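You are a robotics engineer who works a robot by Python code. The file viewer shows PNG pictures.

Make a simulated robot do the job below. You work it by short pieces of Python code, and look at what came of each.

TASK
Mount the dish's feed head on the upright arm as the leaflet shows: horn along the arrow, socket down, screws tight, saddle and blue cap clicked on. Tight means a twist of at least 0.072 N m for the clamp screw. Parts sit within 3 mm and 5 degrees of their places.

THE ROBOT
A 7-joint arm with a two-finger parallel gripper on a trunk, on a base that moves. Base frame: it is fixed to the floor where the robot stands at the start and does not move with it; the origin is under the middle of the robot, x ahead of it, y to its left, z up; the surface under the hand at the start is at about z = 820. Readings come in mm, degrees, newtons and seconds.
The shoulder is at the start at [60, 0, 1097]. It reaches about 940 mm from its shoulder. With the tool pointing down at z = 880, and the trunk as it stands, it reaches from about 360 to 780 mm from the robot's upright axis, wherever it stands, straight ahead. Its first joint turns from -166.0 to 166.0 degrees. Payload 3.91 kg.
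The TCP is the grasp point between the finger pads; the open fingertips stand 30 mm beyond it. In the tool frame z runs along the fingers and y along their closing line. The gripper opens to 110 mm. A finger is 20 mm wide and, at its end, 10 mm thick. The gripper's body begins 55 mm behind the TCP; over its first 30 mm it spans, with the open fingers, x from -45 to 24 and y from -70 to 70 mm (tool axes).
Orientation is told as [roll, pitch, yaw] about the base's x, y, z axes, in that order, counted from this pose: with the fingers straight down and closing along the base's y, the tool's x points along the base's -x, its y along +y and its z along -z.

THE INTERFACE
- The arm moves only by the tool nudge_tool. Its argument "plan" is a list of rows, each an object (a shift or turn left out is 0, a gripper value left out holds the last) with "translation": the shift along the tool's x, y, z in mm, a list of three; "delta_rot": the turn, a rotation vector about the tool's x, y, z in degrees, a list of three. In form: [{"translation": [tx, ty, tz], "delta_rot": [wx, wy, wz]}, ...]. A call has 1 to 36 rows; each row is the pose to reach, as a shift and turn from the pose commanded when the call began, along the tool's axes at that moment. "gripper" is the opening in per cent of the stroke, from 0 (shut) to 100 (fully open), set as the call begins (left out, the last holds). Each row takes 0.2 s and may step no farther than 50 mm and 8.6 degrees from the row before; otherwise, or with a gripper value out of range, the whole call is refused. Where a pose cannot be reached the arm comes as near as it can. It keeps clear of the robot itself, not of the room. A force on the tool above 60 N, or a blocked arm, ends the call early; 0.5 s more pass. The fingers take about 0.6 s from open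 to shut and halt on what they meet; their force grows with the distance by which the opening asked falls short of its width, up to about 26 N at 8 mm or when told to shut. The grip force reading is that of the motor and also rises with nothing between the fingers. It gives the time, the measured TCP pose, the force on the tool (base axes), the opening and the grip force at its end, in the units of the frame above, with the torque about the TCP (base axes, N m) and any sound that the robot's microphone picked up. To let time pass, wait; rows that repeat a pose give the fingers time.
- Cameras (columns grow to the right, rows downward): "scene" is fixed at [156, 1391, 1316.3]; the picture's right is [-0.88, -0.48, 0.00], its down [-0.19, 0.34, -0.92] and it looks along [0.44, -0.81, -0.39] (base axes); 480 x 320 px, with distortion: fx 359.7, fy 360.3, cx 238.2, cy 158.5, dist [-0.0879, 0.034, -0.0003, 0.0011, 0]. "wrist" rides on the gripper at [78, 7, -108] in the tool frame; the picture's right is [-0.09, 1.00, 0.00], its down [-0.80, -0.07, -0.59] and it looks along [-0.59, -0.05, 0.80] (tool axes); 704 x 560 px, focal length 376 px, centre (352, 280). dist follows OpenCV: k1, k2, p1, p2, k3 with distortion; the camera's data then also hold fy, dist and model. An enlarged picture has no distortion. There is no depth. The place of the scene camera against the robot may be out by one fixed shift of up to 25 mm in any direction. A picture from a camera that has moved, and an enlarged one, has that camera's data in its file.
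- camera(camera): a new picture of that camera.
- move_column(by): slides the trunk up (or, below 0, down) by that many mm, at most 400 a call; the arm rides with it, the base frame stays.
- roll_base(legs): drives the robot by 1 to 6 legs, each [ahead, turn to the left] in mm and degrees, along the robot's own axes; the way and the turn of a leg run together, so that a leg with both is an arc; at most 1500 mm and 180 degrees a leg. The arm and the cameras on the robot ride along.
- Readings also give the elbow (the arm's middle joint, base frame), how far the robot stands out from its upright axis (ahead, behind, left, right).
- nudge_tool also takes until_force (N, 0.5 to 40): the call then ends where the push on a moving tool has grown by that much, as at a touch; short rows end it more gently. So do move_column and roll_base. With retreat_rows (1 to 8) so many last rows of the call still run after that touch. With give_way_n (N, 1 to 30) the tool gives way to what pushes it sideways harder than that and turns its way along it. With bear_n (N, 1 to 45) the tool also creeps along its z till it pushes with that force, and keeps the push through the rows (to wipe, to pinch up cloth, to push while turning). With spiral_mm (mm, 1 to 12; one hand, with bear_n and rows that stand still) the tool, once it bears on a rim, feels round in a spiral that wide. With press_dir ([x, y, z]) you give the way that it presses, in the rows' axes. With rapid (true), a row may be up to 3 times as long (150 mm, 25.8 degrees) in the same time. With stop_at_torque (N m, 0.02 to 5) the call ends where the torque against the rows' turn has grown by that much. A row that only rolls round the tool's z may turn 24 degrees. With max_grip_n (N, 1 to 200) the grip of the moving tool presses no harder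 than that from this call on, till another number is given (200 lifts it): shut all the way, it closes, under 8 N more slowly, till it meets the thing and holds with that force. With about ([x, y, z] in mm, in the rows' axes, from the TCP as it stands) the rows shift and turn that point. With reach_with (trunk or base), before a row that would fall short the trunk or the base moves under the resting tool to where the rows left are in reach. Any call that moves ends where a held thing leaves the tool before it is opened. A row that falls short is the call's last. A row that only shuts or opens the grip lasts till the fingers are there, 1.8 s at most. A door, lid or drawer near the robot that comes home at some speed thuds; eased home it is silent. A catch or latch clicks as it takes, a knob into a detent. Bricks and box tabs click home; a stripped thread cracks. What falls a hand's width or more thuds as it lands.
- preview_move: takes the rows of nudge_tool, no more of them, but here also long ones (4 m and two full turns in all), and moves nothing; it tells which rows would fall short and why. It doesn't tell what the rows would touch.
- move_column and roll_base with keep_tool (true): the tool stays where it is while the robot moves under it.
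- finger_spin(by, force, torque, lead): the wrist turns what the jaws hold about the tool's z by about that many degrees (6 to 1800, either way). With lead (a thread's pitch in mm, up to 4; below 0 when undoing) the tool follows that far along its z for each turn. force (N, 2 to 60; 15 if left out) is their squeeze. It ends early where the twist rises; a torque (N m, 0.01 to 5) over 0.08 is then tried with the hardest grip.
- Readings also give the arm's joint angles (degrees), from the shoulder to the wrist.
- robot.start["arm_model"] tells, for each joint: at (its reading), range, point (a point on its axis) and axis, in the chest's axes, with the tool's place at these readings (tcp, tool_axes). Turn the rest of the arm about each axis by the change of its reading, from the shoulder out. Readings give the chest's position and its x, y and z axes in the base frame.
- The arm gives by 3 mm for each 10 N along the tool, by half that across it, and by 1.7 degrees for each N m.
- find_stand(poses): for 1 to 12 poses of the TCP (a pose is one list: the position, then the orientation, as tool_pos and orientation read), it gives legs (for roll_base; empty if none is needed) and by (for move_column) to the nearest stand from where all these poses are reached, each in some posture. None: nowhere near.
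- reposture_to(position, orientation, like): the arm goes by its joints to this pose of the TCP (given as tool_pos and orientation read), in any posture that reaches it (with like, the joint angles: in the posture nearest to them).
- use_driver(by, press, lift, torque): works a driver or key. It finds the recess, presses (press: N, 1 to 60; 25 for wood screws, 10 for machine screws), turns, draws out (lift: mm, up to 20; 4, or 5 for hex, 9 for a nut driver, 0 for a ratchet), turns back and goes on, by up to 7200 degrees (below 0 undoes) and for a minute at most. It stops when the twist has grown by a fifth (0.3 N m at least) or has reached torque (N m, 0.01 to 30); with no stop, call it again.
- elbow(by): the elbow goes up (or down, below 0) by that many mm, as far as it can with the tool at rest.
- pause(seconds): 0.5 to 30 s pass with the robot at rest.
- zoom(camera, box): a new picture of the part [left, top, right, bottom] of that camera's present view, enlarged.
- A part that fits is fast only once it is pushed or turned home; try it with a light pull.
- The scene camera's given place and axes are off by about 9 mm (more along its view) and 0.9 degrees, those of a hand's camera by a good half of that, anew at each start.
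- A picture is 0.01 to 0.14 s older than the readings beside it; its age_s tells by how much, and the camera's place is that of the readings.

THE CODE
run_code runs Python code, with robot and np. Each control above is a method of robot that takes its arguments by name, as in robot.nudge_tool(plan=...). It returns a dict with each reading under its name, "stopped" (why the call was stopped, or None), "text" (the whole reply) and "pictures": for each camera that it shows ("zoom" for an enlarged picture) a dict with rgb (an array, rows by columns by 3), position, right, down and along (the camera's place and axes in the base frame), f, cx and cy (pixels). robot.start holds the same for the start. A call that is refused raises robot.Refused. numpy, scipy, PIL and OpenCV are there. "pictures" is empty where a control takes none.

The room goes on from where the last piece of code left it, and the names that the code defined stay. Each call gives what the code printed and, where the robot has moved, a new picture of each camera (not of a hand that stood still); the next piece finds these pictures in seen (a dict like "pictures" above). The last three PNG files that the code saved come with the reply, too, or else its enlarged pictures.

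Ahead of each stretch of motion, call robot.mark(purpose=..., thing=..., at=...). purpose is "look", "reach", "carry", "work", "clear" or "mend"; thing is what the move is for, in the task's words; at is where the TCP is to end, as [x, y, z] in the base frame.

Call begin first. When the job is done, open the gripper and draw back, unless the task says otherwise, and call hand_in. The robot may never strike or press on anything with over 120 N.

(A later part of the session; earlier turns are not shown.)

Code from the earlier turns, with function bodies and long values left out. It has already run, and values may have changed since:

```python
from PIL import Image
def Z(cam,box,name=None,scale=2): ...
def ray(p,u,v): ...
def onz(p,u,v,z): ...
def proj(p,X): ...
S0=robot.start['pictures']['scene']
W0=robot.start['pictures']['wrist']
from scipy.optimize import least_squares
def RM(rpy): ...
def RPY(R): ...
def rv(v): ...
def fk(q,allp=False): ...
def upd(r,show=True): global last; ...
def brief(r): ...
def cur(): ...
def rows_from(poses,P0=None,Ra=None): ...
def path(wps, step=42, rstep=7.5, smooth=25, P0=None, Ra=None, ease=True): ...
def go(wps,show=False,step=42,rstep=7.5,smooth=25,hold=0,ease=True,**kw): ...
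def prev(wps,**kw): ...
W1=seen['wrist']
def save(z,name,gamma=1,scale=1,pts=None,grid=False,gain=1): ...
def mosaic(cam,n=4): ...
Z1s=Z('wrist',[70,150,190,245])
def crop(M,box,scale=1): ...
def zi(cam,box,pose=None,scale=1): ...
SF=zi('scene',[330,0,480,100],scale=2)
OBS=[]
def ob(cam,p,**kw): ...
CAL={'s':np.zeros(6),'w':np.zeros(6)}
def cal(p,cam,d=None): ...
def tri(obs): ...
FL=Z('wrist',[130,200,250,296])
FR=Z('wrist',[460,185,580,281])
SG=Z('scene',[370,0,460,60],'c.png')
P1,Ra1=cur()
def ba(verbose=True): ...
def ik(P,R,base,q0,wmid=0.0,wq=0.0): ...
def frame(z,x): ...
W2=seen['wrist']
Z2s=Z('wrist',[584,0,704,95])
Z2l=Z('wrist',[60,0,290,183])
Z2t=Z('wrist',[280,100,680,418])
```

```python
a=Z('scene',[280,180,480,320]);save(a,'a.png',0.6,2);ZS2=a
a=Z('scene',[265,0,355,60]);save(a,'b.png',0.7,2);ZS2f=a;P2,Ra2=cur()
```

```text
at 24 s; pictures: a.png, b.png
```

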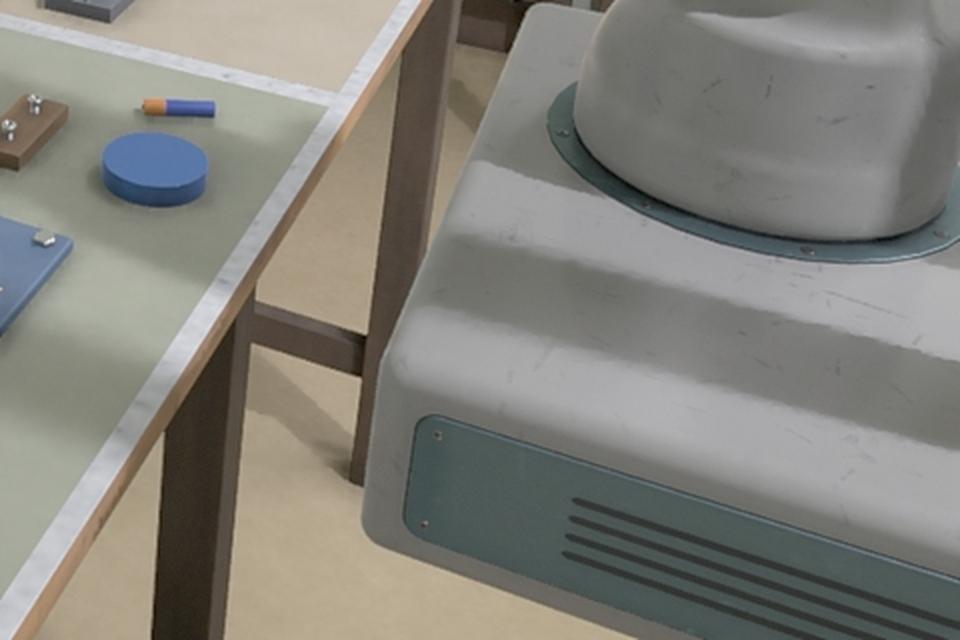

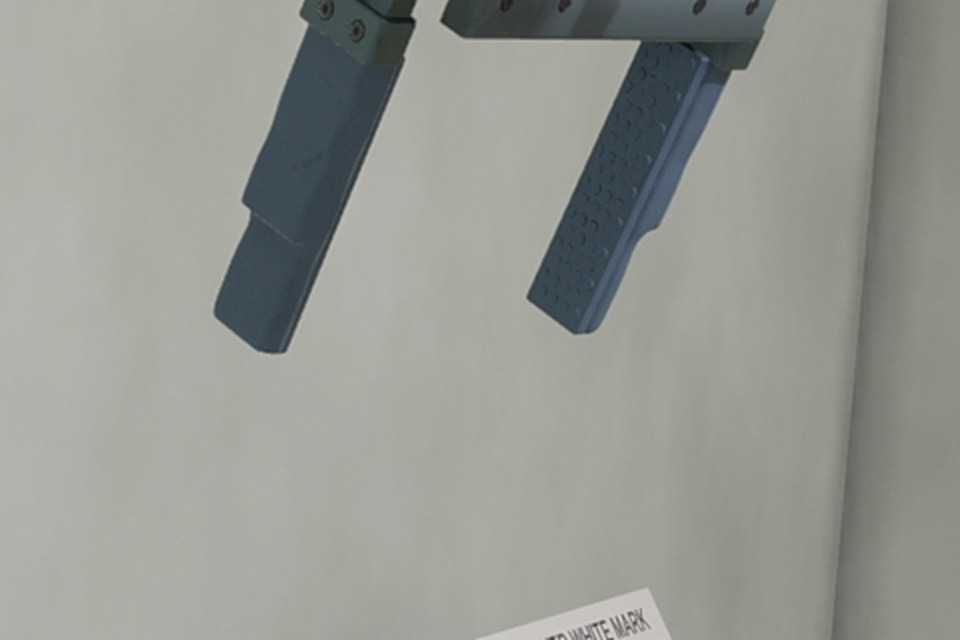

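```python
def obs(cam,p,s,**kw): ob(cam,p,**{k:(v[0]/s,v[1]/s) for k,v in kw.items()})
obs('w',Z2s,1,sRbi=(412,311),sRfi=(425,211),sLfi=(667,106),sLbi=(642,213),sB=(361,40),tab5=(122,207),gc=(229,435))
obs('w',Z1s,1.5,sRbi=(354,486),sRfi=(425,451),sLfi=(598,545),sLbi=(527,577),sB=(507,268),tab5=(261,369),gc=(161,602))
obs('w',Z2l,1.5,ch1=(112,83),ch2=(379,153),horn=(659,697),sock=(579,285),remBR=(901,245))
obs('w',Z2t,2,remTL=(1313,289),remTR=(86,575))
FT=[(FL,'w',(10,-1,30),(378,164),P1,Ra1),(FL,'w',(-10,-1,30),(470,408),P1,Ra1),(FR,'w',(10,1,30),(198,131),P1,Ra1),(FR,'w',(-10,1,30),(155,398),P1,Ra1),
   (SG,'s',(-10,-1,30),(85,160),P1,Ra1),(SG,'s',(10,-1,30),(100,183),P1,Ra1),(SG,'s',(-10,1,30),(337.5,165.5),P1,Ra1),(SG,'s',(10,1,30),(350,187.5),P1,Ra1),
   (ZS2f,'s',(-10,-1,30),(263,149),P2,Ra2),(ZS2f,'s',(10,-1,30),(288,167.5),P2,Ra2),(ZS2f,'s',(10,1,30),(143,177),P2,Ra2)]
HW=[55.]
def ba(verbose=True):
    names=[n for n in dict.fromkeys(o[2] for o in OBS) if sum(o[2]==n for o in OBS)>1]
    X0=np.array([tri([(cal(o[1],o[0]),o[3]) for o in OBS if o[2]==n]) for n in names])
    oo=[o for o in OBS if o[2] in names]
    def res(x):
        D={'s':x[:6],'w':x[6:12]};X=x[13:].reshape(-1,3);r=[]
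        for c,p,n,uv in oo:
            o,d=ray(cal(p,c,D[c]),*uv);v=X[names.index(n)]-o;r+=list(np.cross(d,v)/(0.25+0.0007*np.linalg.norm(v)))
        for p,c,t,uv,Pk,Rk in FT:
            o,d=ray(cal(p,c,D[c]),*uv);v=Pk+Rk@np.array([t[0],t[1]*x[12],t[2]])-o;r+=list(np.cross(d,v)/(0.4 if c=='w' else 1.2))
        r+=list(x[:3]/15)+list(x[3:6]/0.7)+list(x[6:9]/np.array([4,4,7]))+list(x[9:12]/0.4)+[(x[12]-55)/2]
        return np.array(r)
    s=least_squares(res,np.r_[CAL['s'],CAL['w'],HW[0],X0.ravel()],loss='soft_l1',max_nfev=15)
    CAL['s']=s.x[:6];CAL['w']=s.x[6:12];HW[0]=s.x[12];X=dict(zip(names,s.x[13:].reshape(-1,3)))
    print(CAL,HW,s.cost)
    if verbose:
        for n in names: print(n,X[n],[round(float(np.linalg.norm(s.fun[3*i:3*i+3])),1) for i,o in enumerate(oo) if o[2]==n])
        print(np.linalg.norm(s.fun[3*len(oo):-13].reshape(-1,3),axis=1))
    return X
PT=ba()
zt=PT['sB'][2]
c=cal(Z2s,'w');print('wall',onz(c,275,290,zt),onz(c,500,210,zt),'back corner',onz(c,347,163,zt))
zl=PT['sRfi'][2];print([onz(c,*uv,zl) for uv in ((349,292),(303,266),(297,358))])
c=cal(Z1s,'w');print(onz(c,795/1.5,645/1.5,zt),[onz(c,uv[0]/1.5,uv[1]/1.5,zl) for uv in ((611,587),(683,587),(611,621))])
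c=cal(Z2l,'w');print(onz(c,1022/1.5,778/1.5,zt),onz(c,1022/1.5,785/1.5,zt))
print(tri([(cal(ZS2,'s'),(183,268)),(cal(S0,'s'),(417.8,167.5))]))
o,d=ray(cal(ZS2,'s'),183,268);o0,d0=ray(cal(S0,'s'),417.8,167.5);Rb=rv([0,0,-2.0]);o=Rb.T@(o-[59.9,668,0]);d=Rb.T@d
t=np.linalg.lstsq(np.array([d,-d0]).T,o0-o,rcond=None)[0];print('trunk corner',o+d*t[0],o0+d0*t[1])
```

```text
{'s': array([-7.25,  4.63, 19.74,  1.03, -0.33,  1.12]), 'w': array([ 4.44, -3.76, 11.56, -0.28,  0.1 , -0.76])} [np.float64(55.98329442058929)] 10.60511522537685
bNL [432.5  835.75 829.3 ] [0.0, 0.0]
bNR [426.31 720.07 829.63] [0.0, 0.0]
post [471.79 774.88 948.13] [0.3, 0.3]
sc1 [484.9  632.56 837.41] [0.1, 0.0]
sc2 [482.44 596.82 837.58] [0.3, 0.2]
cap [398.03 621.75 831.15] [0.4, 0.3]
arrow [437.71 817.97 827.17] [0.1, 0.1]
pcb1 [630.22 649.54 819.39] [0.0, 0.0]
pcb2 [589.17 651.51 819.92] [1.0, 0.9]
pcb3 [580.98 506.02 819.43] [0.0, 0.0]
pcb4 [622.48 504.16 819.11] [0.1, 0.1]
dishBR [597.65 702.24 822.92] [0.9, 0.8]
remTL [ 816.4   630.81 1084.16] [0.2, 0.1, 0.2]
dishTL [ 766.09 1115.57 1083.76] [0.2, 0.2]
key1 [477.45 904.84 824.03] [0.7, 0.6]
key2 [518.31 910.16 823.25] [0.5, 0.4]
key3 [ 504.04 1013.79  824.18] [0.2, 0.1]
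remTR [ 790.64  211.05 1082.75] [0.3, 0.2]
ch1 [502.93  59.46 824.33] [0.1, 0.5, 0.4]
ch2 [549.2  107.37 824.25] [0.2, 0.5, 0.3]
horn [662.29 120.72 939.75] [0.2, 0.3, 0.3]
sock [599.88 132.55 834.44] [0.5, 0.4, 0.6]
remBR [639.88 221.5  823.23] [0.2, 0.3, 0.3]
tip [417.1  893.57 823.83] [0.3, 0.4]
sRbi [855.16 705.69 870.62] [0.2, 0.2]
sRfi [827.55 702.65 872.35] [0.1, 0.1]
sLfi [824.45 743.37 872.47] [0.2, 0.2]
sLbi [850.58 745.6  871.76] [0.0, 0.0]
sB [824.7  707.35 818.59] [0.0, 0.0]
tab5 [735.51 618.8  942.12] [0.1, 0.1]
gc [758.98 626.8  980.62] [0.2, 0.3]
[0.74 0.2  0.15 0.29 1.05 0.25 0.13 0.26 0.2  0.21 0.19]
wall [884.14 699.32 818.59] [885.96 744.96 818.59] back corner [855.58 709.62 818.59]
[array([841.44, 691.29, 872.35]), array([829.63, 681.01, 872.35]), array([854.56, 683.49, 872.35])]
[891.29 845.38 818.59] [array([836.16, 756.49, 872.35]), array([821.45, 763.95, 872.35]), array([848.11, 766.18, 872.35])]
[851.78 113.73 818.59] [855.33 111.19 818.59]
[ 170.24 1380.18 1304.31]
trunk corner [162.44 210.24 843.44] [172.18 209.15 846.26]
at 24 s; pictures: none, as the robot has not moved
```

```python
s0=cal(S0,'s');w1=cal(W1,'w')
print('legs',onz(s0,240+465/4,160+510/4,0),onz(s0,240+645/4,160+275/4,0),onz(w1,409,33,0))
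for x in (345,360,375,390):
    o,d=ray(s0,240+333/4,160+635/4);print(o+d*(x-o[0])/d[0])
print('edge',[onz(w1,*uv,819) for uv in ((312,0),(413,219),(700,152))],[onz(s0,*uv,819) for uv in ((275,319),(350,205),(415,108))])
for uv in ((382.5,246.3),(368,303.7)): print([onz(s0,*uv,z) for z in (240,260,280)])
def totool(p,P,R):
    q=dict(p);q['position']=R.T@(p['position']-P)
    for k in('right','down','along'):q[k]=R.T@p[k]
    return q
wt=totool(cal(W2,'w'),P2,Ra2);print(wt['position'])
for uv in ((658,370),(352,383),(0,397),(352,512),(630,418),(483,424),(151,436),(23,441)):
    o,d=ray(wt,*uv);print(uv,o+d*(24-o[0])/d[0])
sf=totool(cal(SF,'s'),np.array(robot.start['tool_pos']),RM(robot.start['orientation']))
for uv,y in (((398,40),7),((433,38),7),((400,72),7),((398,7),7),((166,45),0),((296,45),0),((131,176),0),((135,110),0),((160,352),65),((198,352),65),((155,183),50),((160,92),50),((252,95),50),((283,95),-50)):
    o,d=ray(sf,*uv);print(uv,o+d*(y-o[1])/d[1])
```

```text
legs [ 350.15 -153.55    0.  ] [ 203.78 -831.53    0.  ] [ 293.88 1189.52    0.  ]
[345.   569.57 463.24]
[360.   499.99 391.05]
[375.   430.42 318.86]
[390.   360.84 246.67]
edge [array([324.97, 576.26, 819.  ]), array([ 342.77, 1104.36,  819.  ]), array([-230.95, 1137.72,  819.  ])] [array([344.85, 950.37, 819.  ]), array([320.98, 494.55, 819.  ]), array([ 239.32, -731.33,  819.  ])]
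[array([ 263.51, -219.68,  240.  ]), array([ 261.76, -189.61,  260.  ]), array([ 260.01, -159.55,  280.  ])]
[array([255.12, 201.17, 240.  ]), array([253.52, 223.32, 260.  ]), array([251.93, 245.48, 280.  ])]
[ 73.66  12.51 -96.28]
(658, 370) [ 24.    56.13 -57.25]
(352, 383) [ 24.     8.36 -57.28]
(0, 397) [ 24.   -52.03 -57.11]
(352, 512) [ 24.     8.53 -76.46]
(630, 418) [ 24.    47.39 -65.27]
(483, 424) [ 24.    27.13 -65.39]
(151, 436) [ 24.   -21.62 -65.42]
(23, 441) [ 24.   -41.63 -65.49]
(398, 40) [  83.68    7.   -124.41]
(433, 38) [ 100.51    7.   -124.81]
(400, 72) [  86.74    7.   -108.93]
(398, 7) [  81.55    7.   -140.21]
(166, 45) [ -35.86    0.   -125.94]
(296, 45) [  32.17    0.   -123.77]
(131, 176) [-48.2    0.   -58.58]
(135, 110) [-49.36   0.   -93.1 ]
(160, 352) [-9.99 65.   29.93]
(198, 352) [10.05 65.   29.36]
(155, 183) [-24.43  50.   -56.35]
(160, 92) [ -26.39   50.   -101.86]
(252, 95) [ 20.82  50.   -99.32]
(283, 95) [ 20.66 -50.   -99.2 ]
at 24 s; pictures: none, as the robot has not moved
```

```python
robot.mark(purpose='reach',thing='saddle',at=[590,670,1040])
brief(upd(robot.roll_base(legs=[[48,0]]),False))
brief(upd(robot.move_column(by=65),False))
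r=go([([570,600,1200],RM([0,-8,-62])),([590,670,1040],RM([0,0,-87]))],show=True,smooth=80,gripper=50)
```

```text
t 25.1 pos [534.2, 420.7, 1290.7] ori [0.1, -27.8, -22.2] F [-0.3, -0.3, 0.0] T [-0.01, 0.01, -0.05] w 110.2 g 0.1 stop None {}
t 26.5 pos [533.9, 421.7, 1355.3] ori [0.2, -27.8, -22.2] F [0.2, 0.6, -0.3] T [0.01, -0.01, -0.01] w 110.2 g 0.0 stop None {}
t: 29.5
tool_pos: [590.2, 670.3, 1039.2]
orientation: [0.0, -0.4, -86.8]
force: [0.1, -0.2, 0.1]
ft_torque: [0.01, -0.01, 0.02]
width: 55.4
grip_force: 0.1
joint angles: [-2.6, 22.4, 0.6, 119.6, -0.8, 38.0, 88.6]
elbow: [344.7, 667.3, 1498.6]
joints allow a turn about the tool's z of: [140.0, -320.0]
trunk travel left (down, up): [-607.0, 3.0]
robot x, y, heading: [107.8, 664.6, -2.4]
stands out: [542.0, 257.0, 277.0, 258.0]
chest position: [105.1, 666.4, 1162.5]
chest axes: [[0.9994, -0.0343, 0.0001], [0.0343, 0.9994, 0.0], [-0.0001, 0.0, 1.0]]
at 29 s; pictures: scene, wrist
```

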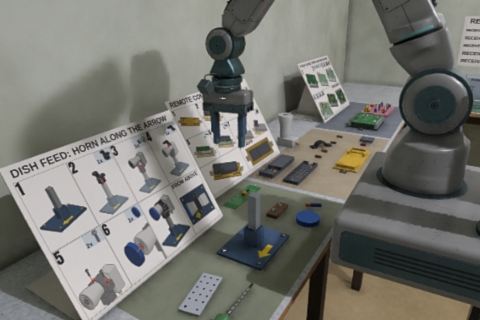

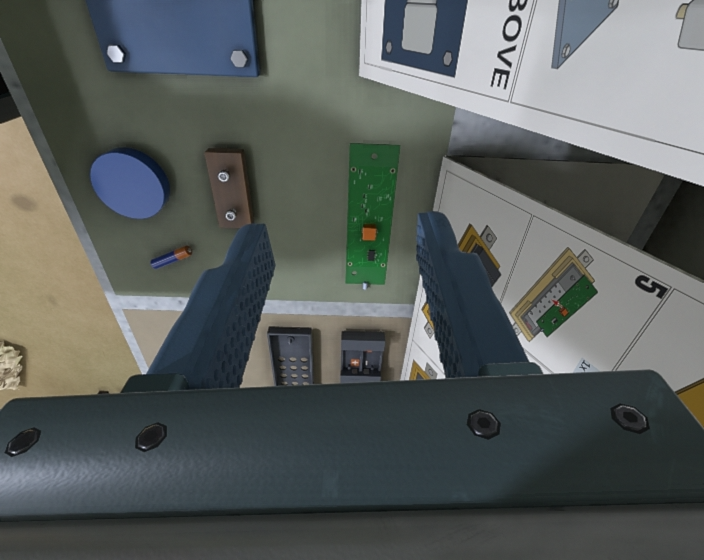

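```python
W3=seen['wrist'];S3=seen['scene'];P3,Ra3=cur()
H1=Z('scene',[185,0,290,70]);save(H1,'a.png',0.7,2)
H2=Z('scene',[165,55,307,150]);save(H2,'b.png',0.7,2)
Z3a=Z('wrist',[70,30,420,308]);save(Z3a,'c.png',0.8,2)
```

```text
at 29 s; pictures: a.png, b.png, c.png
```

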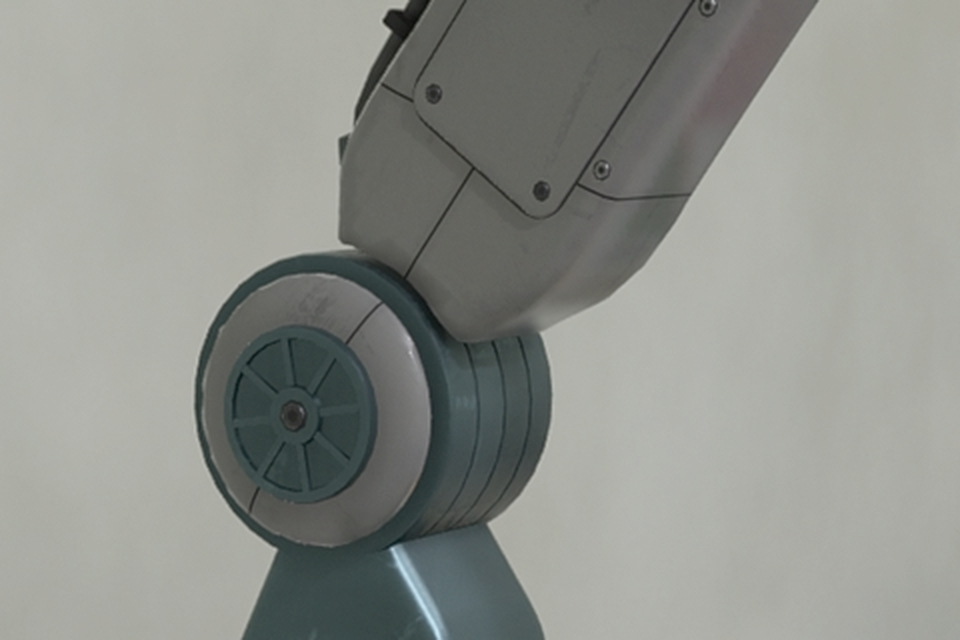

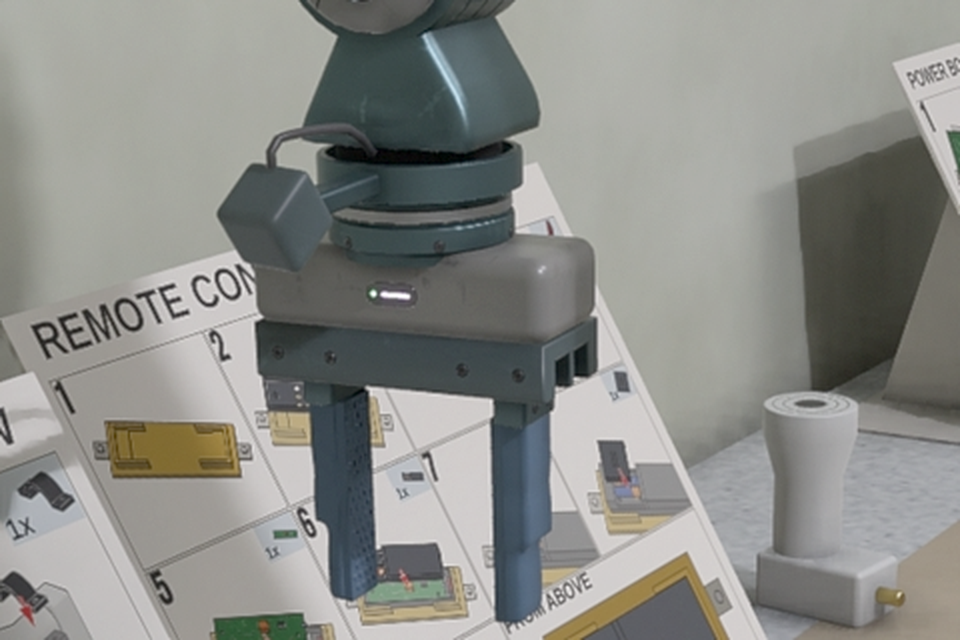

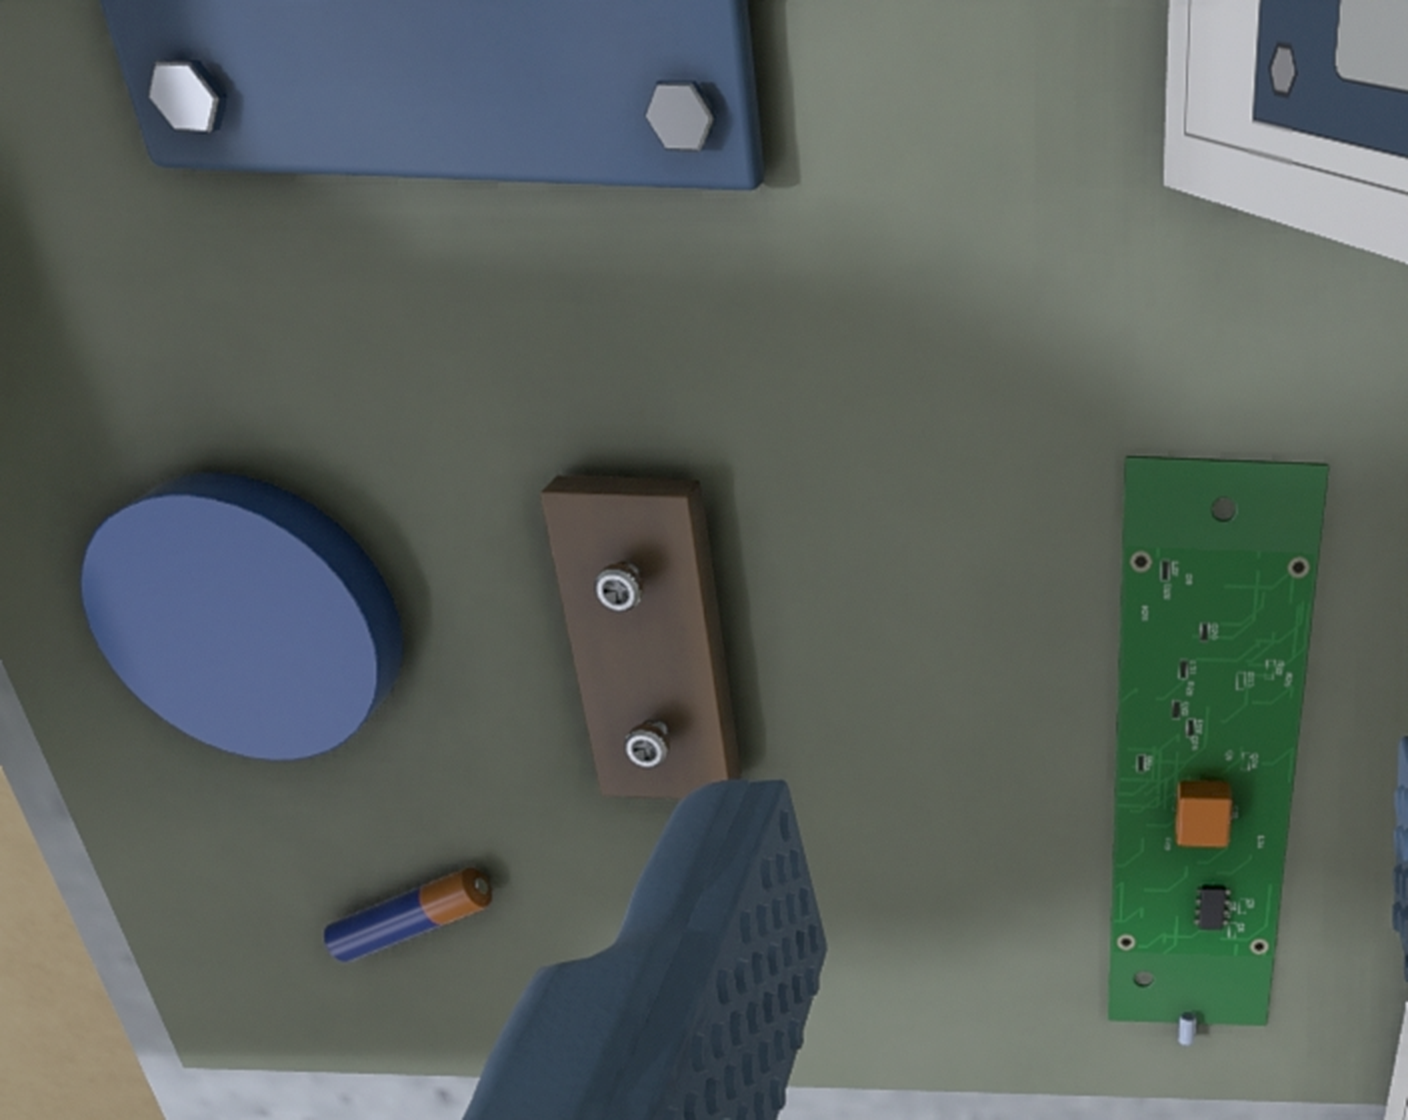

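```python
obs('w',Z3a,2,bNR=(184,96),bFR=(679,116),sc1=(618,591),sc2=(646,749),pcb2=(1126,458),pcb1=(1328,465),pcb3=(1108,1019),pcb4=(1266,1024),dishBR=(1165,186))
PT=ba(False)
print({k:PT[k] for k in('bNR','bFR','bNL','sc1','sc2','pcb1','post','sRbi','sLfi','remTL','dishTL','dishBR')})
h1=cal(H1,'s')
def ony(p,uv,y): 
    o,d=ray(p,*uv);return o+d*(y-o[1])/d[1]
wr=P3+np.array([0,0,205]);print('wrist proj',proj(h1,wr)*2)
for y in (700,710,720): print('hub',ony(h1,(293/2,414/2),y)-wr,ony(h1,(320/2,252/2),y)-wr)
for uv in ((818,0),(690,197),(640,270),(540,332)):
    print(uv,[ony(h1,(uv[0]/2,uv[1]/2),y)-wr for y in (635,650,670)])
for uv in ((708,8),(601,170),(541,191),(433,93),(470,340),(620,200)):
    print(uv,[ony(h1,(uv[0]/2,uv[1]/2),y)-wr for y in (700,710)])
def montage(zs,name,gamma=0.7,cols=2):
    ims=[(255*(z['rgb']/255.)**gamma).astype(np.uint8) for z in zs]
    while len(ims)%cols: ims.append(ims[0]*0)
    Image.fromarray(np.vstack([np.hstack(ims[i:i+cols]) for i in range(0,len(ims),cols)])).save(name)
RS=[Z('wrist',[0,370,176,510]),Z('wrist',[465,350,685,525]),Z('wrist',[200,200,320,296]),Z('wrist',[380,190,500,286])]
montage(RS,'a.png')
```

```text
{'s': array([-7.08, -0.16, 25.07,  0.88, -0.25,  1.21]), 'w': array([ 5.06, -3.99, 12.71, -0.26, -0.17, -0.78])} [np.float64(55.575826047632106)] 20.78206249401396
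{'bNR': array([427.08, 717.07, 831.91]), 'bFR': array([512.9 , 712.12, 831.57]), 'bNL': array([433.7 , 832.11, 831.45]), 'sc1': array([485.33, 629.65, 839.64]), 'sc2': array([483.08, 593.93, 839.6 ]), 'pcb1': array([630.68, 646.38, 821.31]), 'post': array([472.38, 771.52, 949.93]), 'sRbi': array([849.39, 699.39, 876.13]), 'sLfi': array([819.4 , 736.75, 877.77]), 'remTL': array([ 814.69,  627.61, 1084.98]), 'dishTL': array([ 766.64, 1109.81, 1085.29]), 'dishBR': array([597.95, 698.59, 825.12])}
wrist proj [374.32 405.79]
hub [ 4.99 29.7   0.42] [-4.29 29.7  36.66]
hub [-1.27 39.7   1.34] [-10.41  39.7   37.04]
hub [-7.53 49.7   2.26] [-16.53  49.7   37.42]
(818, 0) [array([-100.91,  -35.3 ,   88.14]), array([-107.32,  -20.3 ,   87.62]), array([-115.87,   -0.3 ,   86.93])]
(690, 197) [array([-68.63, -35.3 ,  46.26]), array([-75.7 , -20.3 ,  46.59]), array([-85.12,  -0.3 ,  47.02])]
(640, 270) [array([-55.29, -35.3 ,  29.84]), array([-62.63, -20.3 ,  30.5 ]), array([-72.41,  -0.3 ,  31.38])]
(540, 332) [array([-27.61, -35.3 ,  15.35]), array([-35.51, -20.3 ,  16.3 ]), array([-46.04,  -0.3 ,  17.58])]
(708, 8) [array([-103.36,   29.7 ,   85.21]), array([-108.01,   39.7 ,   84.87])]
(601, 170) [array([-77.6 ,  29.7 ,  53.45]), array([-82.63,  39.7 ,  53.58])]
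(541, 191) [array([-62.59,  29.7 ,  49.29]), array([-67.85,  39.7 ,  49.48])]
(433, 93) [array([-35.57,  29.7 ,  70.08]), array([-41.23,  39.7 ,  69.96])]
(470, 340) [array([-43.67,  29.7 ,  17.6 ]), array([-49.2 ,  39.7 ,  18.26])]
(620, 200) [array([-82.23,  29.7 ,  47.23]), array([-87.19,  39.7 ,  47.45])]
at 29 s; pictures: a.png
```

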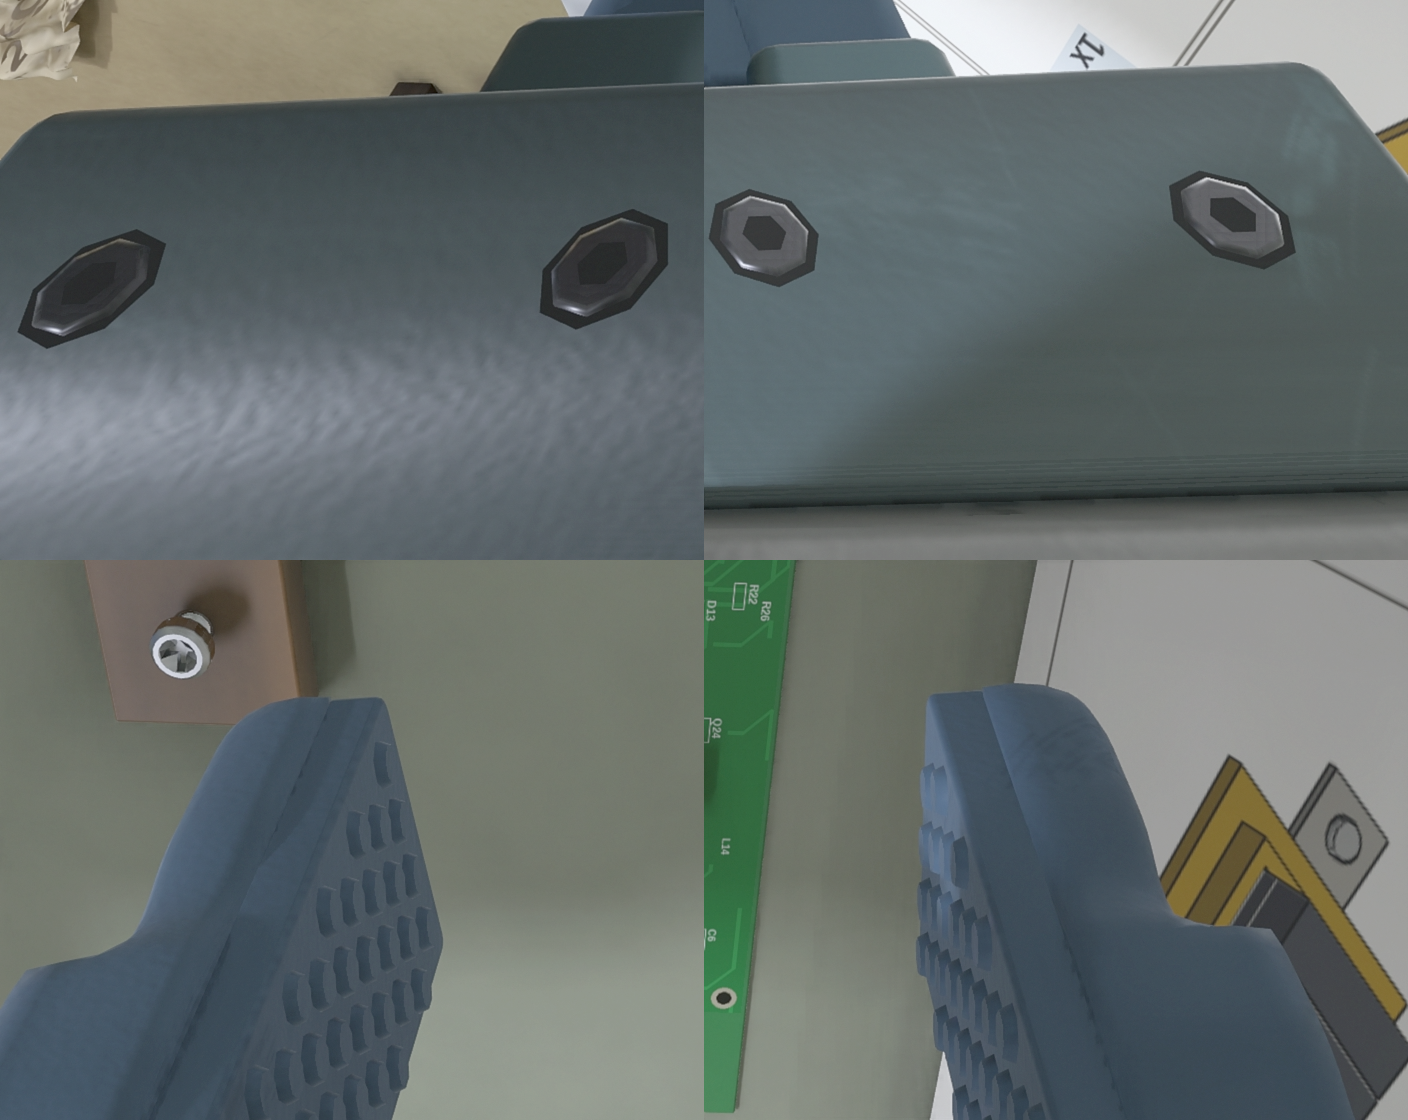

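```python
def key(p): return tuple(np.round(p['position'],1))
BG={key(W0):0,key(W1):0,key(W2):1}   # older base stands
FT=[f+(110.2,0 if f[4] is P1 else 1) for f in FT[:11]]
FT+=[(RS[2],'w',(10,-1,30),(384,137),P3,Ra3,55.4,None),(RS[2],'w',(-10,-1,30),(444,381),P3,Ra3,55.4,None),(RS[3],'w',(10,1,30),(224,133),P3,Ra3,55.4,None),
     (H2,'s',(10,-1,30),(495/2,620/2),P3,Ra3,55.4,None),(H2,'s',(10,1,30),(353/2,601/2),P3,Ra3,55.4,None),(H2,'s',(-10,1,30),(376/2,588/2),P3,Ra3,55.4,None)]
RSO=[(RS[0],'w',-1,0,(89,287.5),P3,Ra3),(RS[0],'w',-1,1,(602,267.5),P3,Ra3),(RS[1],'w',1,1,(60,237),P3,Ra3),(RS[1],'w',1,0,(529.5,218.5),P3,Ra3),
     (H2,'s',1,0,(139,176.5),P3,Ra3),(H2,'s',1,1,(165.5,179),P3,Ra3),(H2,'s',-1,1,(231,185.5),P3,Ra3),(H2,'s',-1,0,(259.5,188),P3,Ra3)]
EX=np.array([0.85,24.3,44,24,-65.]);BOFF=np.zeros((2,3));POFF={}
def shiftp(p,t,w,c=None):
    R=rv(w);q=dict(p);c=p['position'] if c is None else c
    q['position']=c+R@(p['position']-c)+t
    for k in('right','down','along'):q[k]=R@p[k]
    return q
def ba(verbose=True):
    global EX,BOFF,POFF
    names=[n for n in dict.fromkeys(o[2] for o in OBS) if sum(o[2]==n for o in OBS)>1]
    X0=np.array([tri([(cal(o[1],o[0]),o[3]) for o in OBS if o[2]==n]) for n in names])
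    oo=[o for o in OBS if o[2] in names]
    keys=list(dict.fromkeys(key(o[1]) for o in oo if o[0]=='w'));nk=len(keys)
    def pre(p,uv):
        R=np.array([p['right'],p['down'],p['along']]).T;o,d=ray(p,*uv);return o,R,R.T@d
    A=[pre(o[1],o[3]) for o in oo];AF=[pre(f[0],f[3]) for f in FT];AR=[pre(f[0],f[4]) for f in RSO]
    idx=[names.index(o[2]) for o in oo];ki=[keys.index(key(o[1])) if o[0]=='w' else None for o in oo]
    C=np.array([[0,0,0],[60,668,0.]])
    def res(x):
        D={'s':(x[:3],rv(x[3:6])),'w':(x[6:9],rv(x[9:12]))};ex=x[12:17];bo=x[17:23].reshape(2,3);po=x[23:23+6*nk].reshape(-1,6);X=x[23+6*nk:].reshape(-1,3);r=[]
        RB=[rv([0,0,b[2]]) for b in bo];RP=rv(po[:,3:])
        def bs(g,P): return C[g]+RB[g]@(P-C[g])+np.array([bo[g,0],bo[g,1],0])
        DD=[];VV=[];SS=[]
        for (o,R,d),ob_,i,k in zip(A,oo,idx,ki):
            t,Q=D[ob_[0]];o=o+R@t;d=R@Q@d
            if k is not None:
                o=o+po[k,:3];d=RP[k]@d;g=BG.get(keys[k])
                if g is not None:o=bs(g,o);d=RB[g]@d
            v=X[i]-o;DD.append(d);VV.append(v);SS.append(0.15+0.0005*np.linalg.norm(v))
        for (o,R,d),(p,c,t,uv,Pk,Rk,w,g) in zip(AF,FT):
            tt,Q=D[c];o=o+R@tt;d=R@Q@d;Xk=Pk+Rk@np.array([t[0],t[1]*(w/2+ex[0]),t[2]])
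            if c=='s' and g is not None:Xk=bs(g,Xk)
            DD.append(d);VV.append(Xk-o);SS.append(0.25 if c=='w' else 0.8)
        for (o,R,d),(p,c,sg,j,uv,Pk,Rk) in zip(AR,RSO):
            tt,Q=D[c];o=o+R@tt;d=R@Q@d;DD.append(d);VV.append(Pk+Rk@np.array([ex[1],sg*ex[2+j],ex[4]])-o);SS.append(0.06 if c=='w' else 0.6)
        r=list((np.cross(DD,VV)/np.array(SS)[:,None]).ravel())
        r+=list(x[:3]/15)+list(x[3:6]/0.7)+list(x[6:9]/np.array([4,4,7]))+list(x[9:12]/0.4)+[(ex[0]-.85)/.5,(ex[1]-24.3)/.7]+list((bo/np.array([[10,10,.6],[2,2,.15]])).ravel())+list((po/np.array([.4,.4,.4,.07,.07,.07])).ravel())
        return np.array(r)
    s=least_squares(res,np.r_[CAL['s'],CAL['w'],EX,BOFF.ravel(),np.zeros(6*nk),X0.ravel()],loss='soft_l1',max_nfev=25,x_scale='jac')
    x=s.x;CAL['s']=x[:6];CAL['w']=x[6:12];EX=x[12:17];BOFF=x[17:23].reshape(2,3);POFF=dict(zip(keys,x[23:23+6*nk].reshape(-1,6)));X=dict(zip(names,x[23+6*nk:].reshape(-1,3)))
    print(CAL,EX,BOFF,s.cost);print(x[23:23+6*nk].reshape(-1,6))
    if verbose:
        for n in names: print(n,X[n],[round(float(np.linalg.norm(s.fun[3*i:3*i+3])),1) for i,o in enumerate(oo) if o[2]==n])
        print(np.linalg.norm(s.fun[3*len(oo):3*(len(oo)+len(FT)+len(RSO))].reshape(-1,3),axis=1))
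    return X
PT=ba()
```

```text
{'s': array([-7.05,  0.48, 22.9 ,  0.91, -0.31,  1.26]), 'w': array([ 3.98, -4.42, 11.85, -0.34,  0.17, -0.62])} [  0.95  23.01  46.57  25.54 -66.08] [[ 0.4  -3.08 -0.05]
 [ 0.78 -2.57 -0.07]] 41.57139106375945
[[ 0.02 -0.07  0.23  0.03 -0.14 -0.02]
 [-0.04  0.07 -0.06  0.    0.02  0.02]
 [-0.1  -0.1   0.13 -0.02  0.01 -0.01]
 [-0.08  0.11 -0.26  0.04  0.01 -0.01]]
bNL [434.14 832.89 830.62] [0.1, 0.1]
bNR [427.73 717.45 830.71] [0.1, 0.3, 0.2]
post [473.24 771.63 949.29] [0.4, 0.3]
sc1 [486.08 629.71 838.44] [0.4, 0.2, 0.2]
sc2 [483.86 593.83 838.37] [0.7, 0.5, 0.4]
cap [399.43 619.09 831.92] [0.5, 0.4]
arrow [439.32 815.12 828.45] [0.0, 0.0]
pcb1 [631.91 646.57 820.23] [0.5, 0.6, 0.5]
pcb2 [590.49 648.87 820.71] [1.7, 1.1, 0.2]
pcb3 [582.1  503.05 819.92] [0.1, 0.2, 0.2]
pcb4 [623.71 500.79 819.86] [0.6, 0.3, 0.4]
dishBR [598.93 699.05 824.15] [1.4, 1.2, 0.2]
bFR [513.62 712.59 830.41] [0.5, 0.3]
remTL [ 817.1   626.96 1084.99] [0.3, 0.3, 0.2]
dishTL [ 767.74 1111.42 1085.95] [0.7, 0.6]
key1 [479.15 901.91 825.55] [1.0, 0.9]
key2 [520.   907.16 824.81] [0.7, 0.6]
key3 [ 505.88 1010.76  825.98] [0.2, 0.2]
remTR [ 791.01  207.4  1082.53] [0.4, 0.2]
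ch1 [503.56  56.62 823.28] [0.2, 0.7, 0.6]
ch2 [549.89 104.49 823.41] [0.4, 0.7, 0.3]
horn [662.94 117.35 939.06] [0.2, 0.5, 0.4]
sock [600.62 129.54 833.73] [0.7, 0.7, 1.1]
remBR [640.74 218.51 822.84] [0.3, 0.3, 0.5]
tip [418.82 890.71 825.28] [0.5, 0.6]
sRbi [855.63 701.85 872.31] [0.1, 0.1]
sRfi [828.   698.8  874.07] [0.1, 0.1]
sLfi [824.89 739.39 874.33] [0.4, 0.5]
sLbi [851.04 741.63 873.59] [0.1, 0.2]
sB [825.32 703.66 820.35] [0.2, 0.3]
tab5 [735.8  615.05 943.54] [0.1, 0.1]
gc [759.16 622.93 981.99] [0.4, 0.5]
[1.19 2.81 2.22 2.34 1.59 0.4  0.08 0.44 0.37 0.38 0.29 3.81 1.9  3.43 2.59 1.93 1.34 0.75 0.38 0.26 0.73 1.01 1.   0.65 0.33]
at 29 s; pictures: none, as the robot has not moved
```

```python
robot.mark(purpose='reach',thing='saddle',at=[823,721,869])
Rs=RM([0,0,-91])
r=go([([660,690,1165],RM([0,0,-89])),([815,721,1165],Rs),([816,721,1090],Rs)],show=True,smooth=35,gripper=69,step=36)
W4=r['pictures']['wrist'] if r['pictures'] else robot.camera(camera='wrist')['pictures']['wrist'];P4,Ra4=cur()
def ZP(cam,X,half,name=None,gamma=.7,scale=1,pts=None):
    p=robot.camera(camera=cam)['pictures'][cam];u,v=proj(cal(p,cam),X)
    W,H=(704,560) if cam=='wrist' else (480,320);hh=half*H/W
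    u=np.clip(u,half,W-half);v=np.clip(v,hh,H-hh)
    z=Z(cam,[u-half,v-hh,u+half,v+hh])
    if name: save(cal(z,cam),name,gamma,scale,pts)
    return z
Z4=ZP('wrist',[835,720,860],80,'a.png',.5,2)
```

```text
t: 32.2
tool_pos: [813.8, 720.7, 1088.9]
orientation: [-0.1, 0.4, -91.3]
force: [0.0, 0.6, 0.2]
ft_torque: [0.04, 0.0, -0.05]
width: 75.6
grip_force: 0.2
joint angles: [-7.0, 48.7, -0.9, 62.1, 1.2, 69.3, 95.3]
elbow: [475.1, 691.5, 1383.5]
joints allow a turn about the tool's z of: [90.0, -290.0]
trunk travel left (down, up): [-607.0, 3.0]
robot x, y, heading: [107.8, 664.6, -2.4]
stands out: [763.0, 257.0, 277.0, 258.0]
chest position: [105.3, 666.7, 1162.5]
chest axes: [[0.9994, -0.0343, -0.0001], [0.0343, 0.9994, -0.0002], [0.0001, 0.0002, 1.0]]
Traceback (most recent call last):
  File "code26", line 12, in <module>
    Z4=ZP('wrist',[835,720,860],80,'a.png',.5,2)
  File "code26", line 6, in ZP
    p=robot.camera(camera=cam)['pictures'][cam];u,v=proj(cal(p,cam),X)
                                                         ~~~^^^^^^^
  File "code12", line 24, in cal
    d=CAL[cam] if d is None else d
      ~~~^^^^^
KeyError: 'wrist'
at 32 s; pictures: scene, wrist
```

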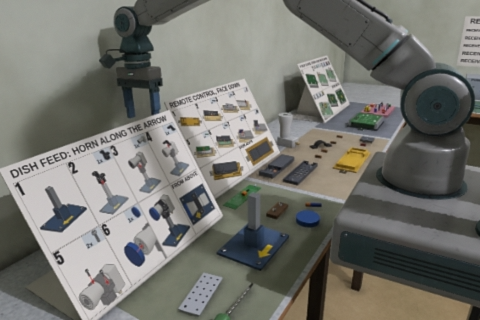

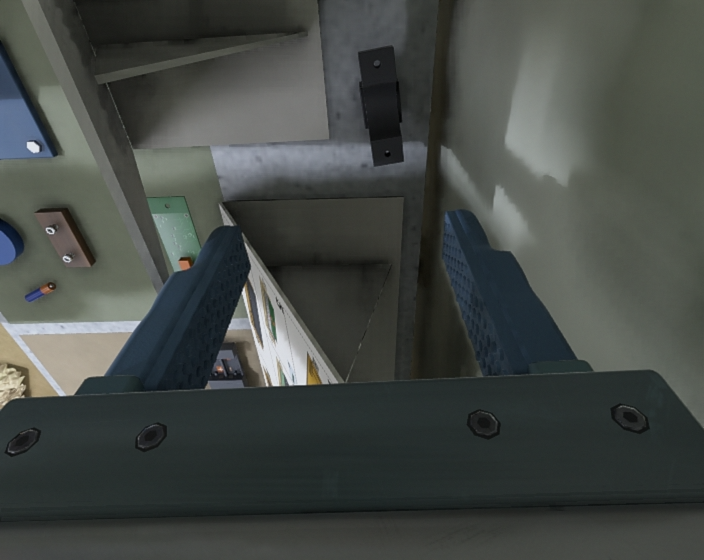

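```python
def ZP(cam,X,half,name=None,gamma=.7,scale=1,pts=None):
    p=robot.camera(camera=cam)['pictures'][cam];u,v=proj(cal(p,cam[0]),X)
    W,H=(704,560) if cam=='wrist' else (480,320);hh=half*H/W
    u=np.clip(u,half,W-half);v=np.clip(v,hh,H-hh)
    z=Z(cam,[float(u-half),float(v-hh),float(u+half),float(v+hh)])
    if name: save(cal(z,cam[0]),name,gamma,scale,pts)
    return z
Z4=ZP('wrist',[845,720,860],100,'a.png',.5,2)
Z4b=Z('wrist',[0,110,260,317]);save(Z4b,'b.png',.8,2)
S4=Z('scene',[85,0,265,120]);save(S4,'c.png',.7,2)
print(key(Z4),key(W4),key(Z4b))
```

```text
(np.float64(822.1), np.float64(795.9), np.float64(1199.1)) (np.float64(822.1), np.float64(795.9), np.float64(1199.1)) (np.float64(822.1), np.float64(795.9), np.float64(1199.1))
at 32 s; pictures: a.png, b.png, c.png
```

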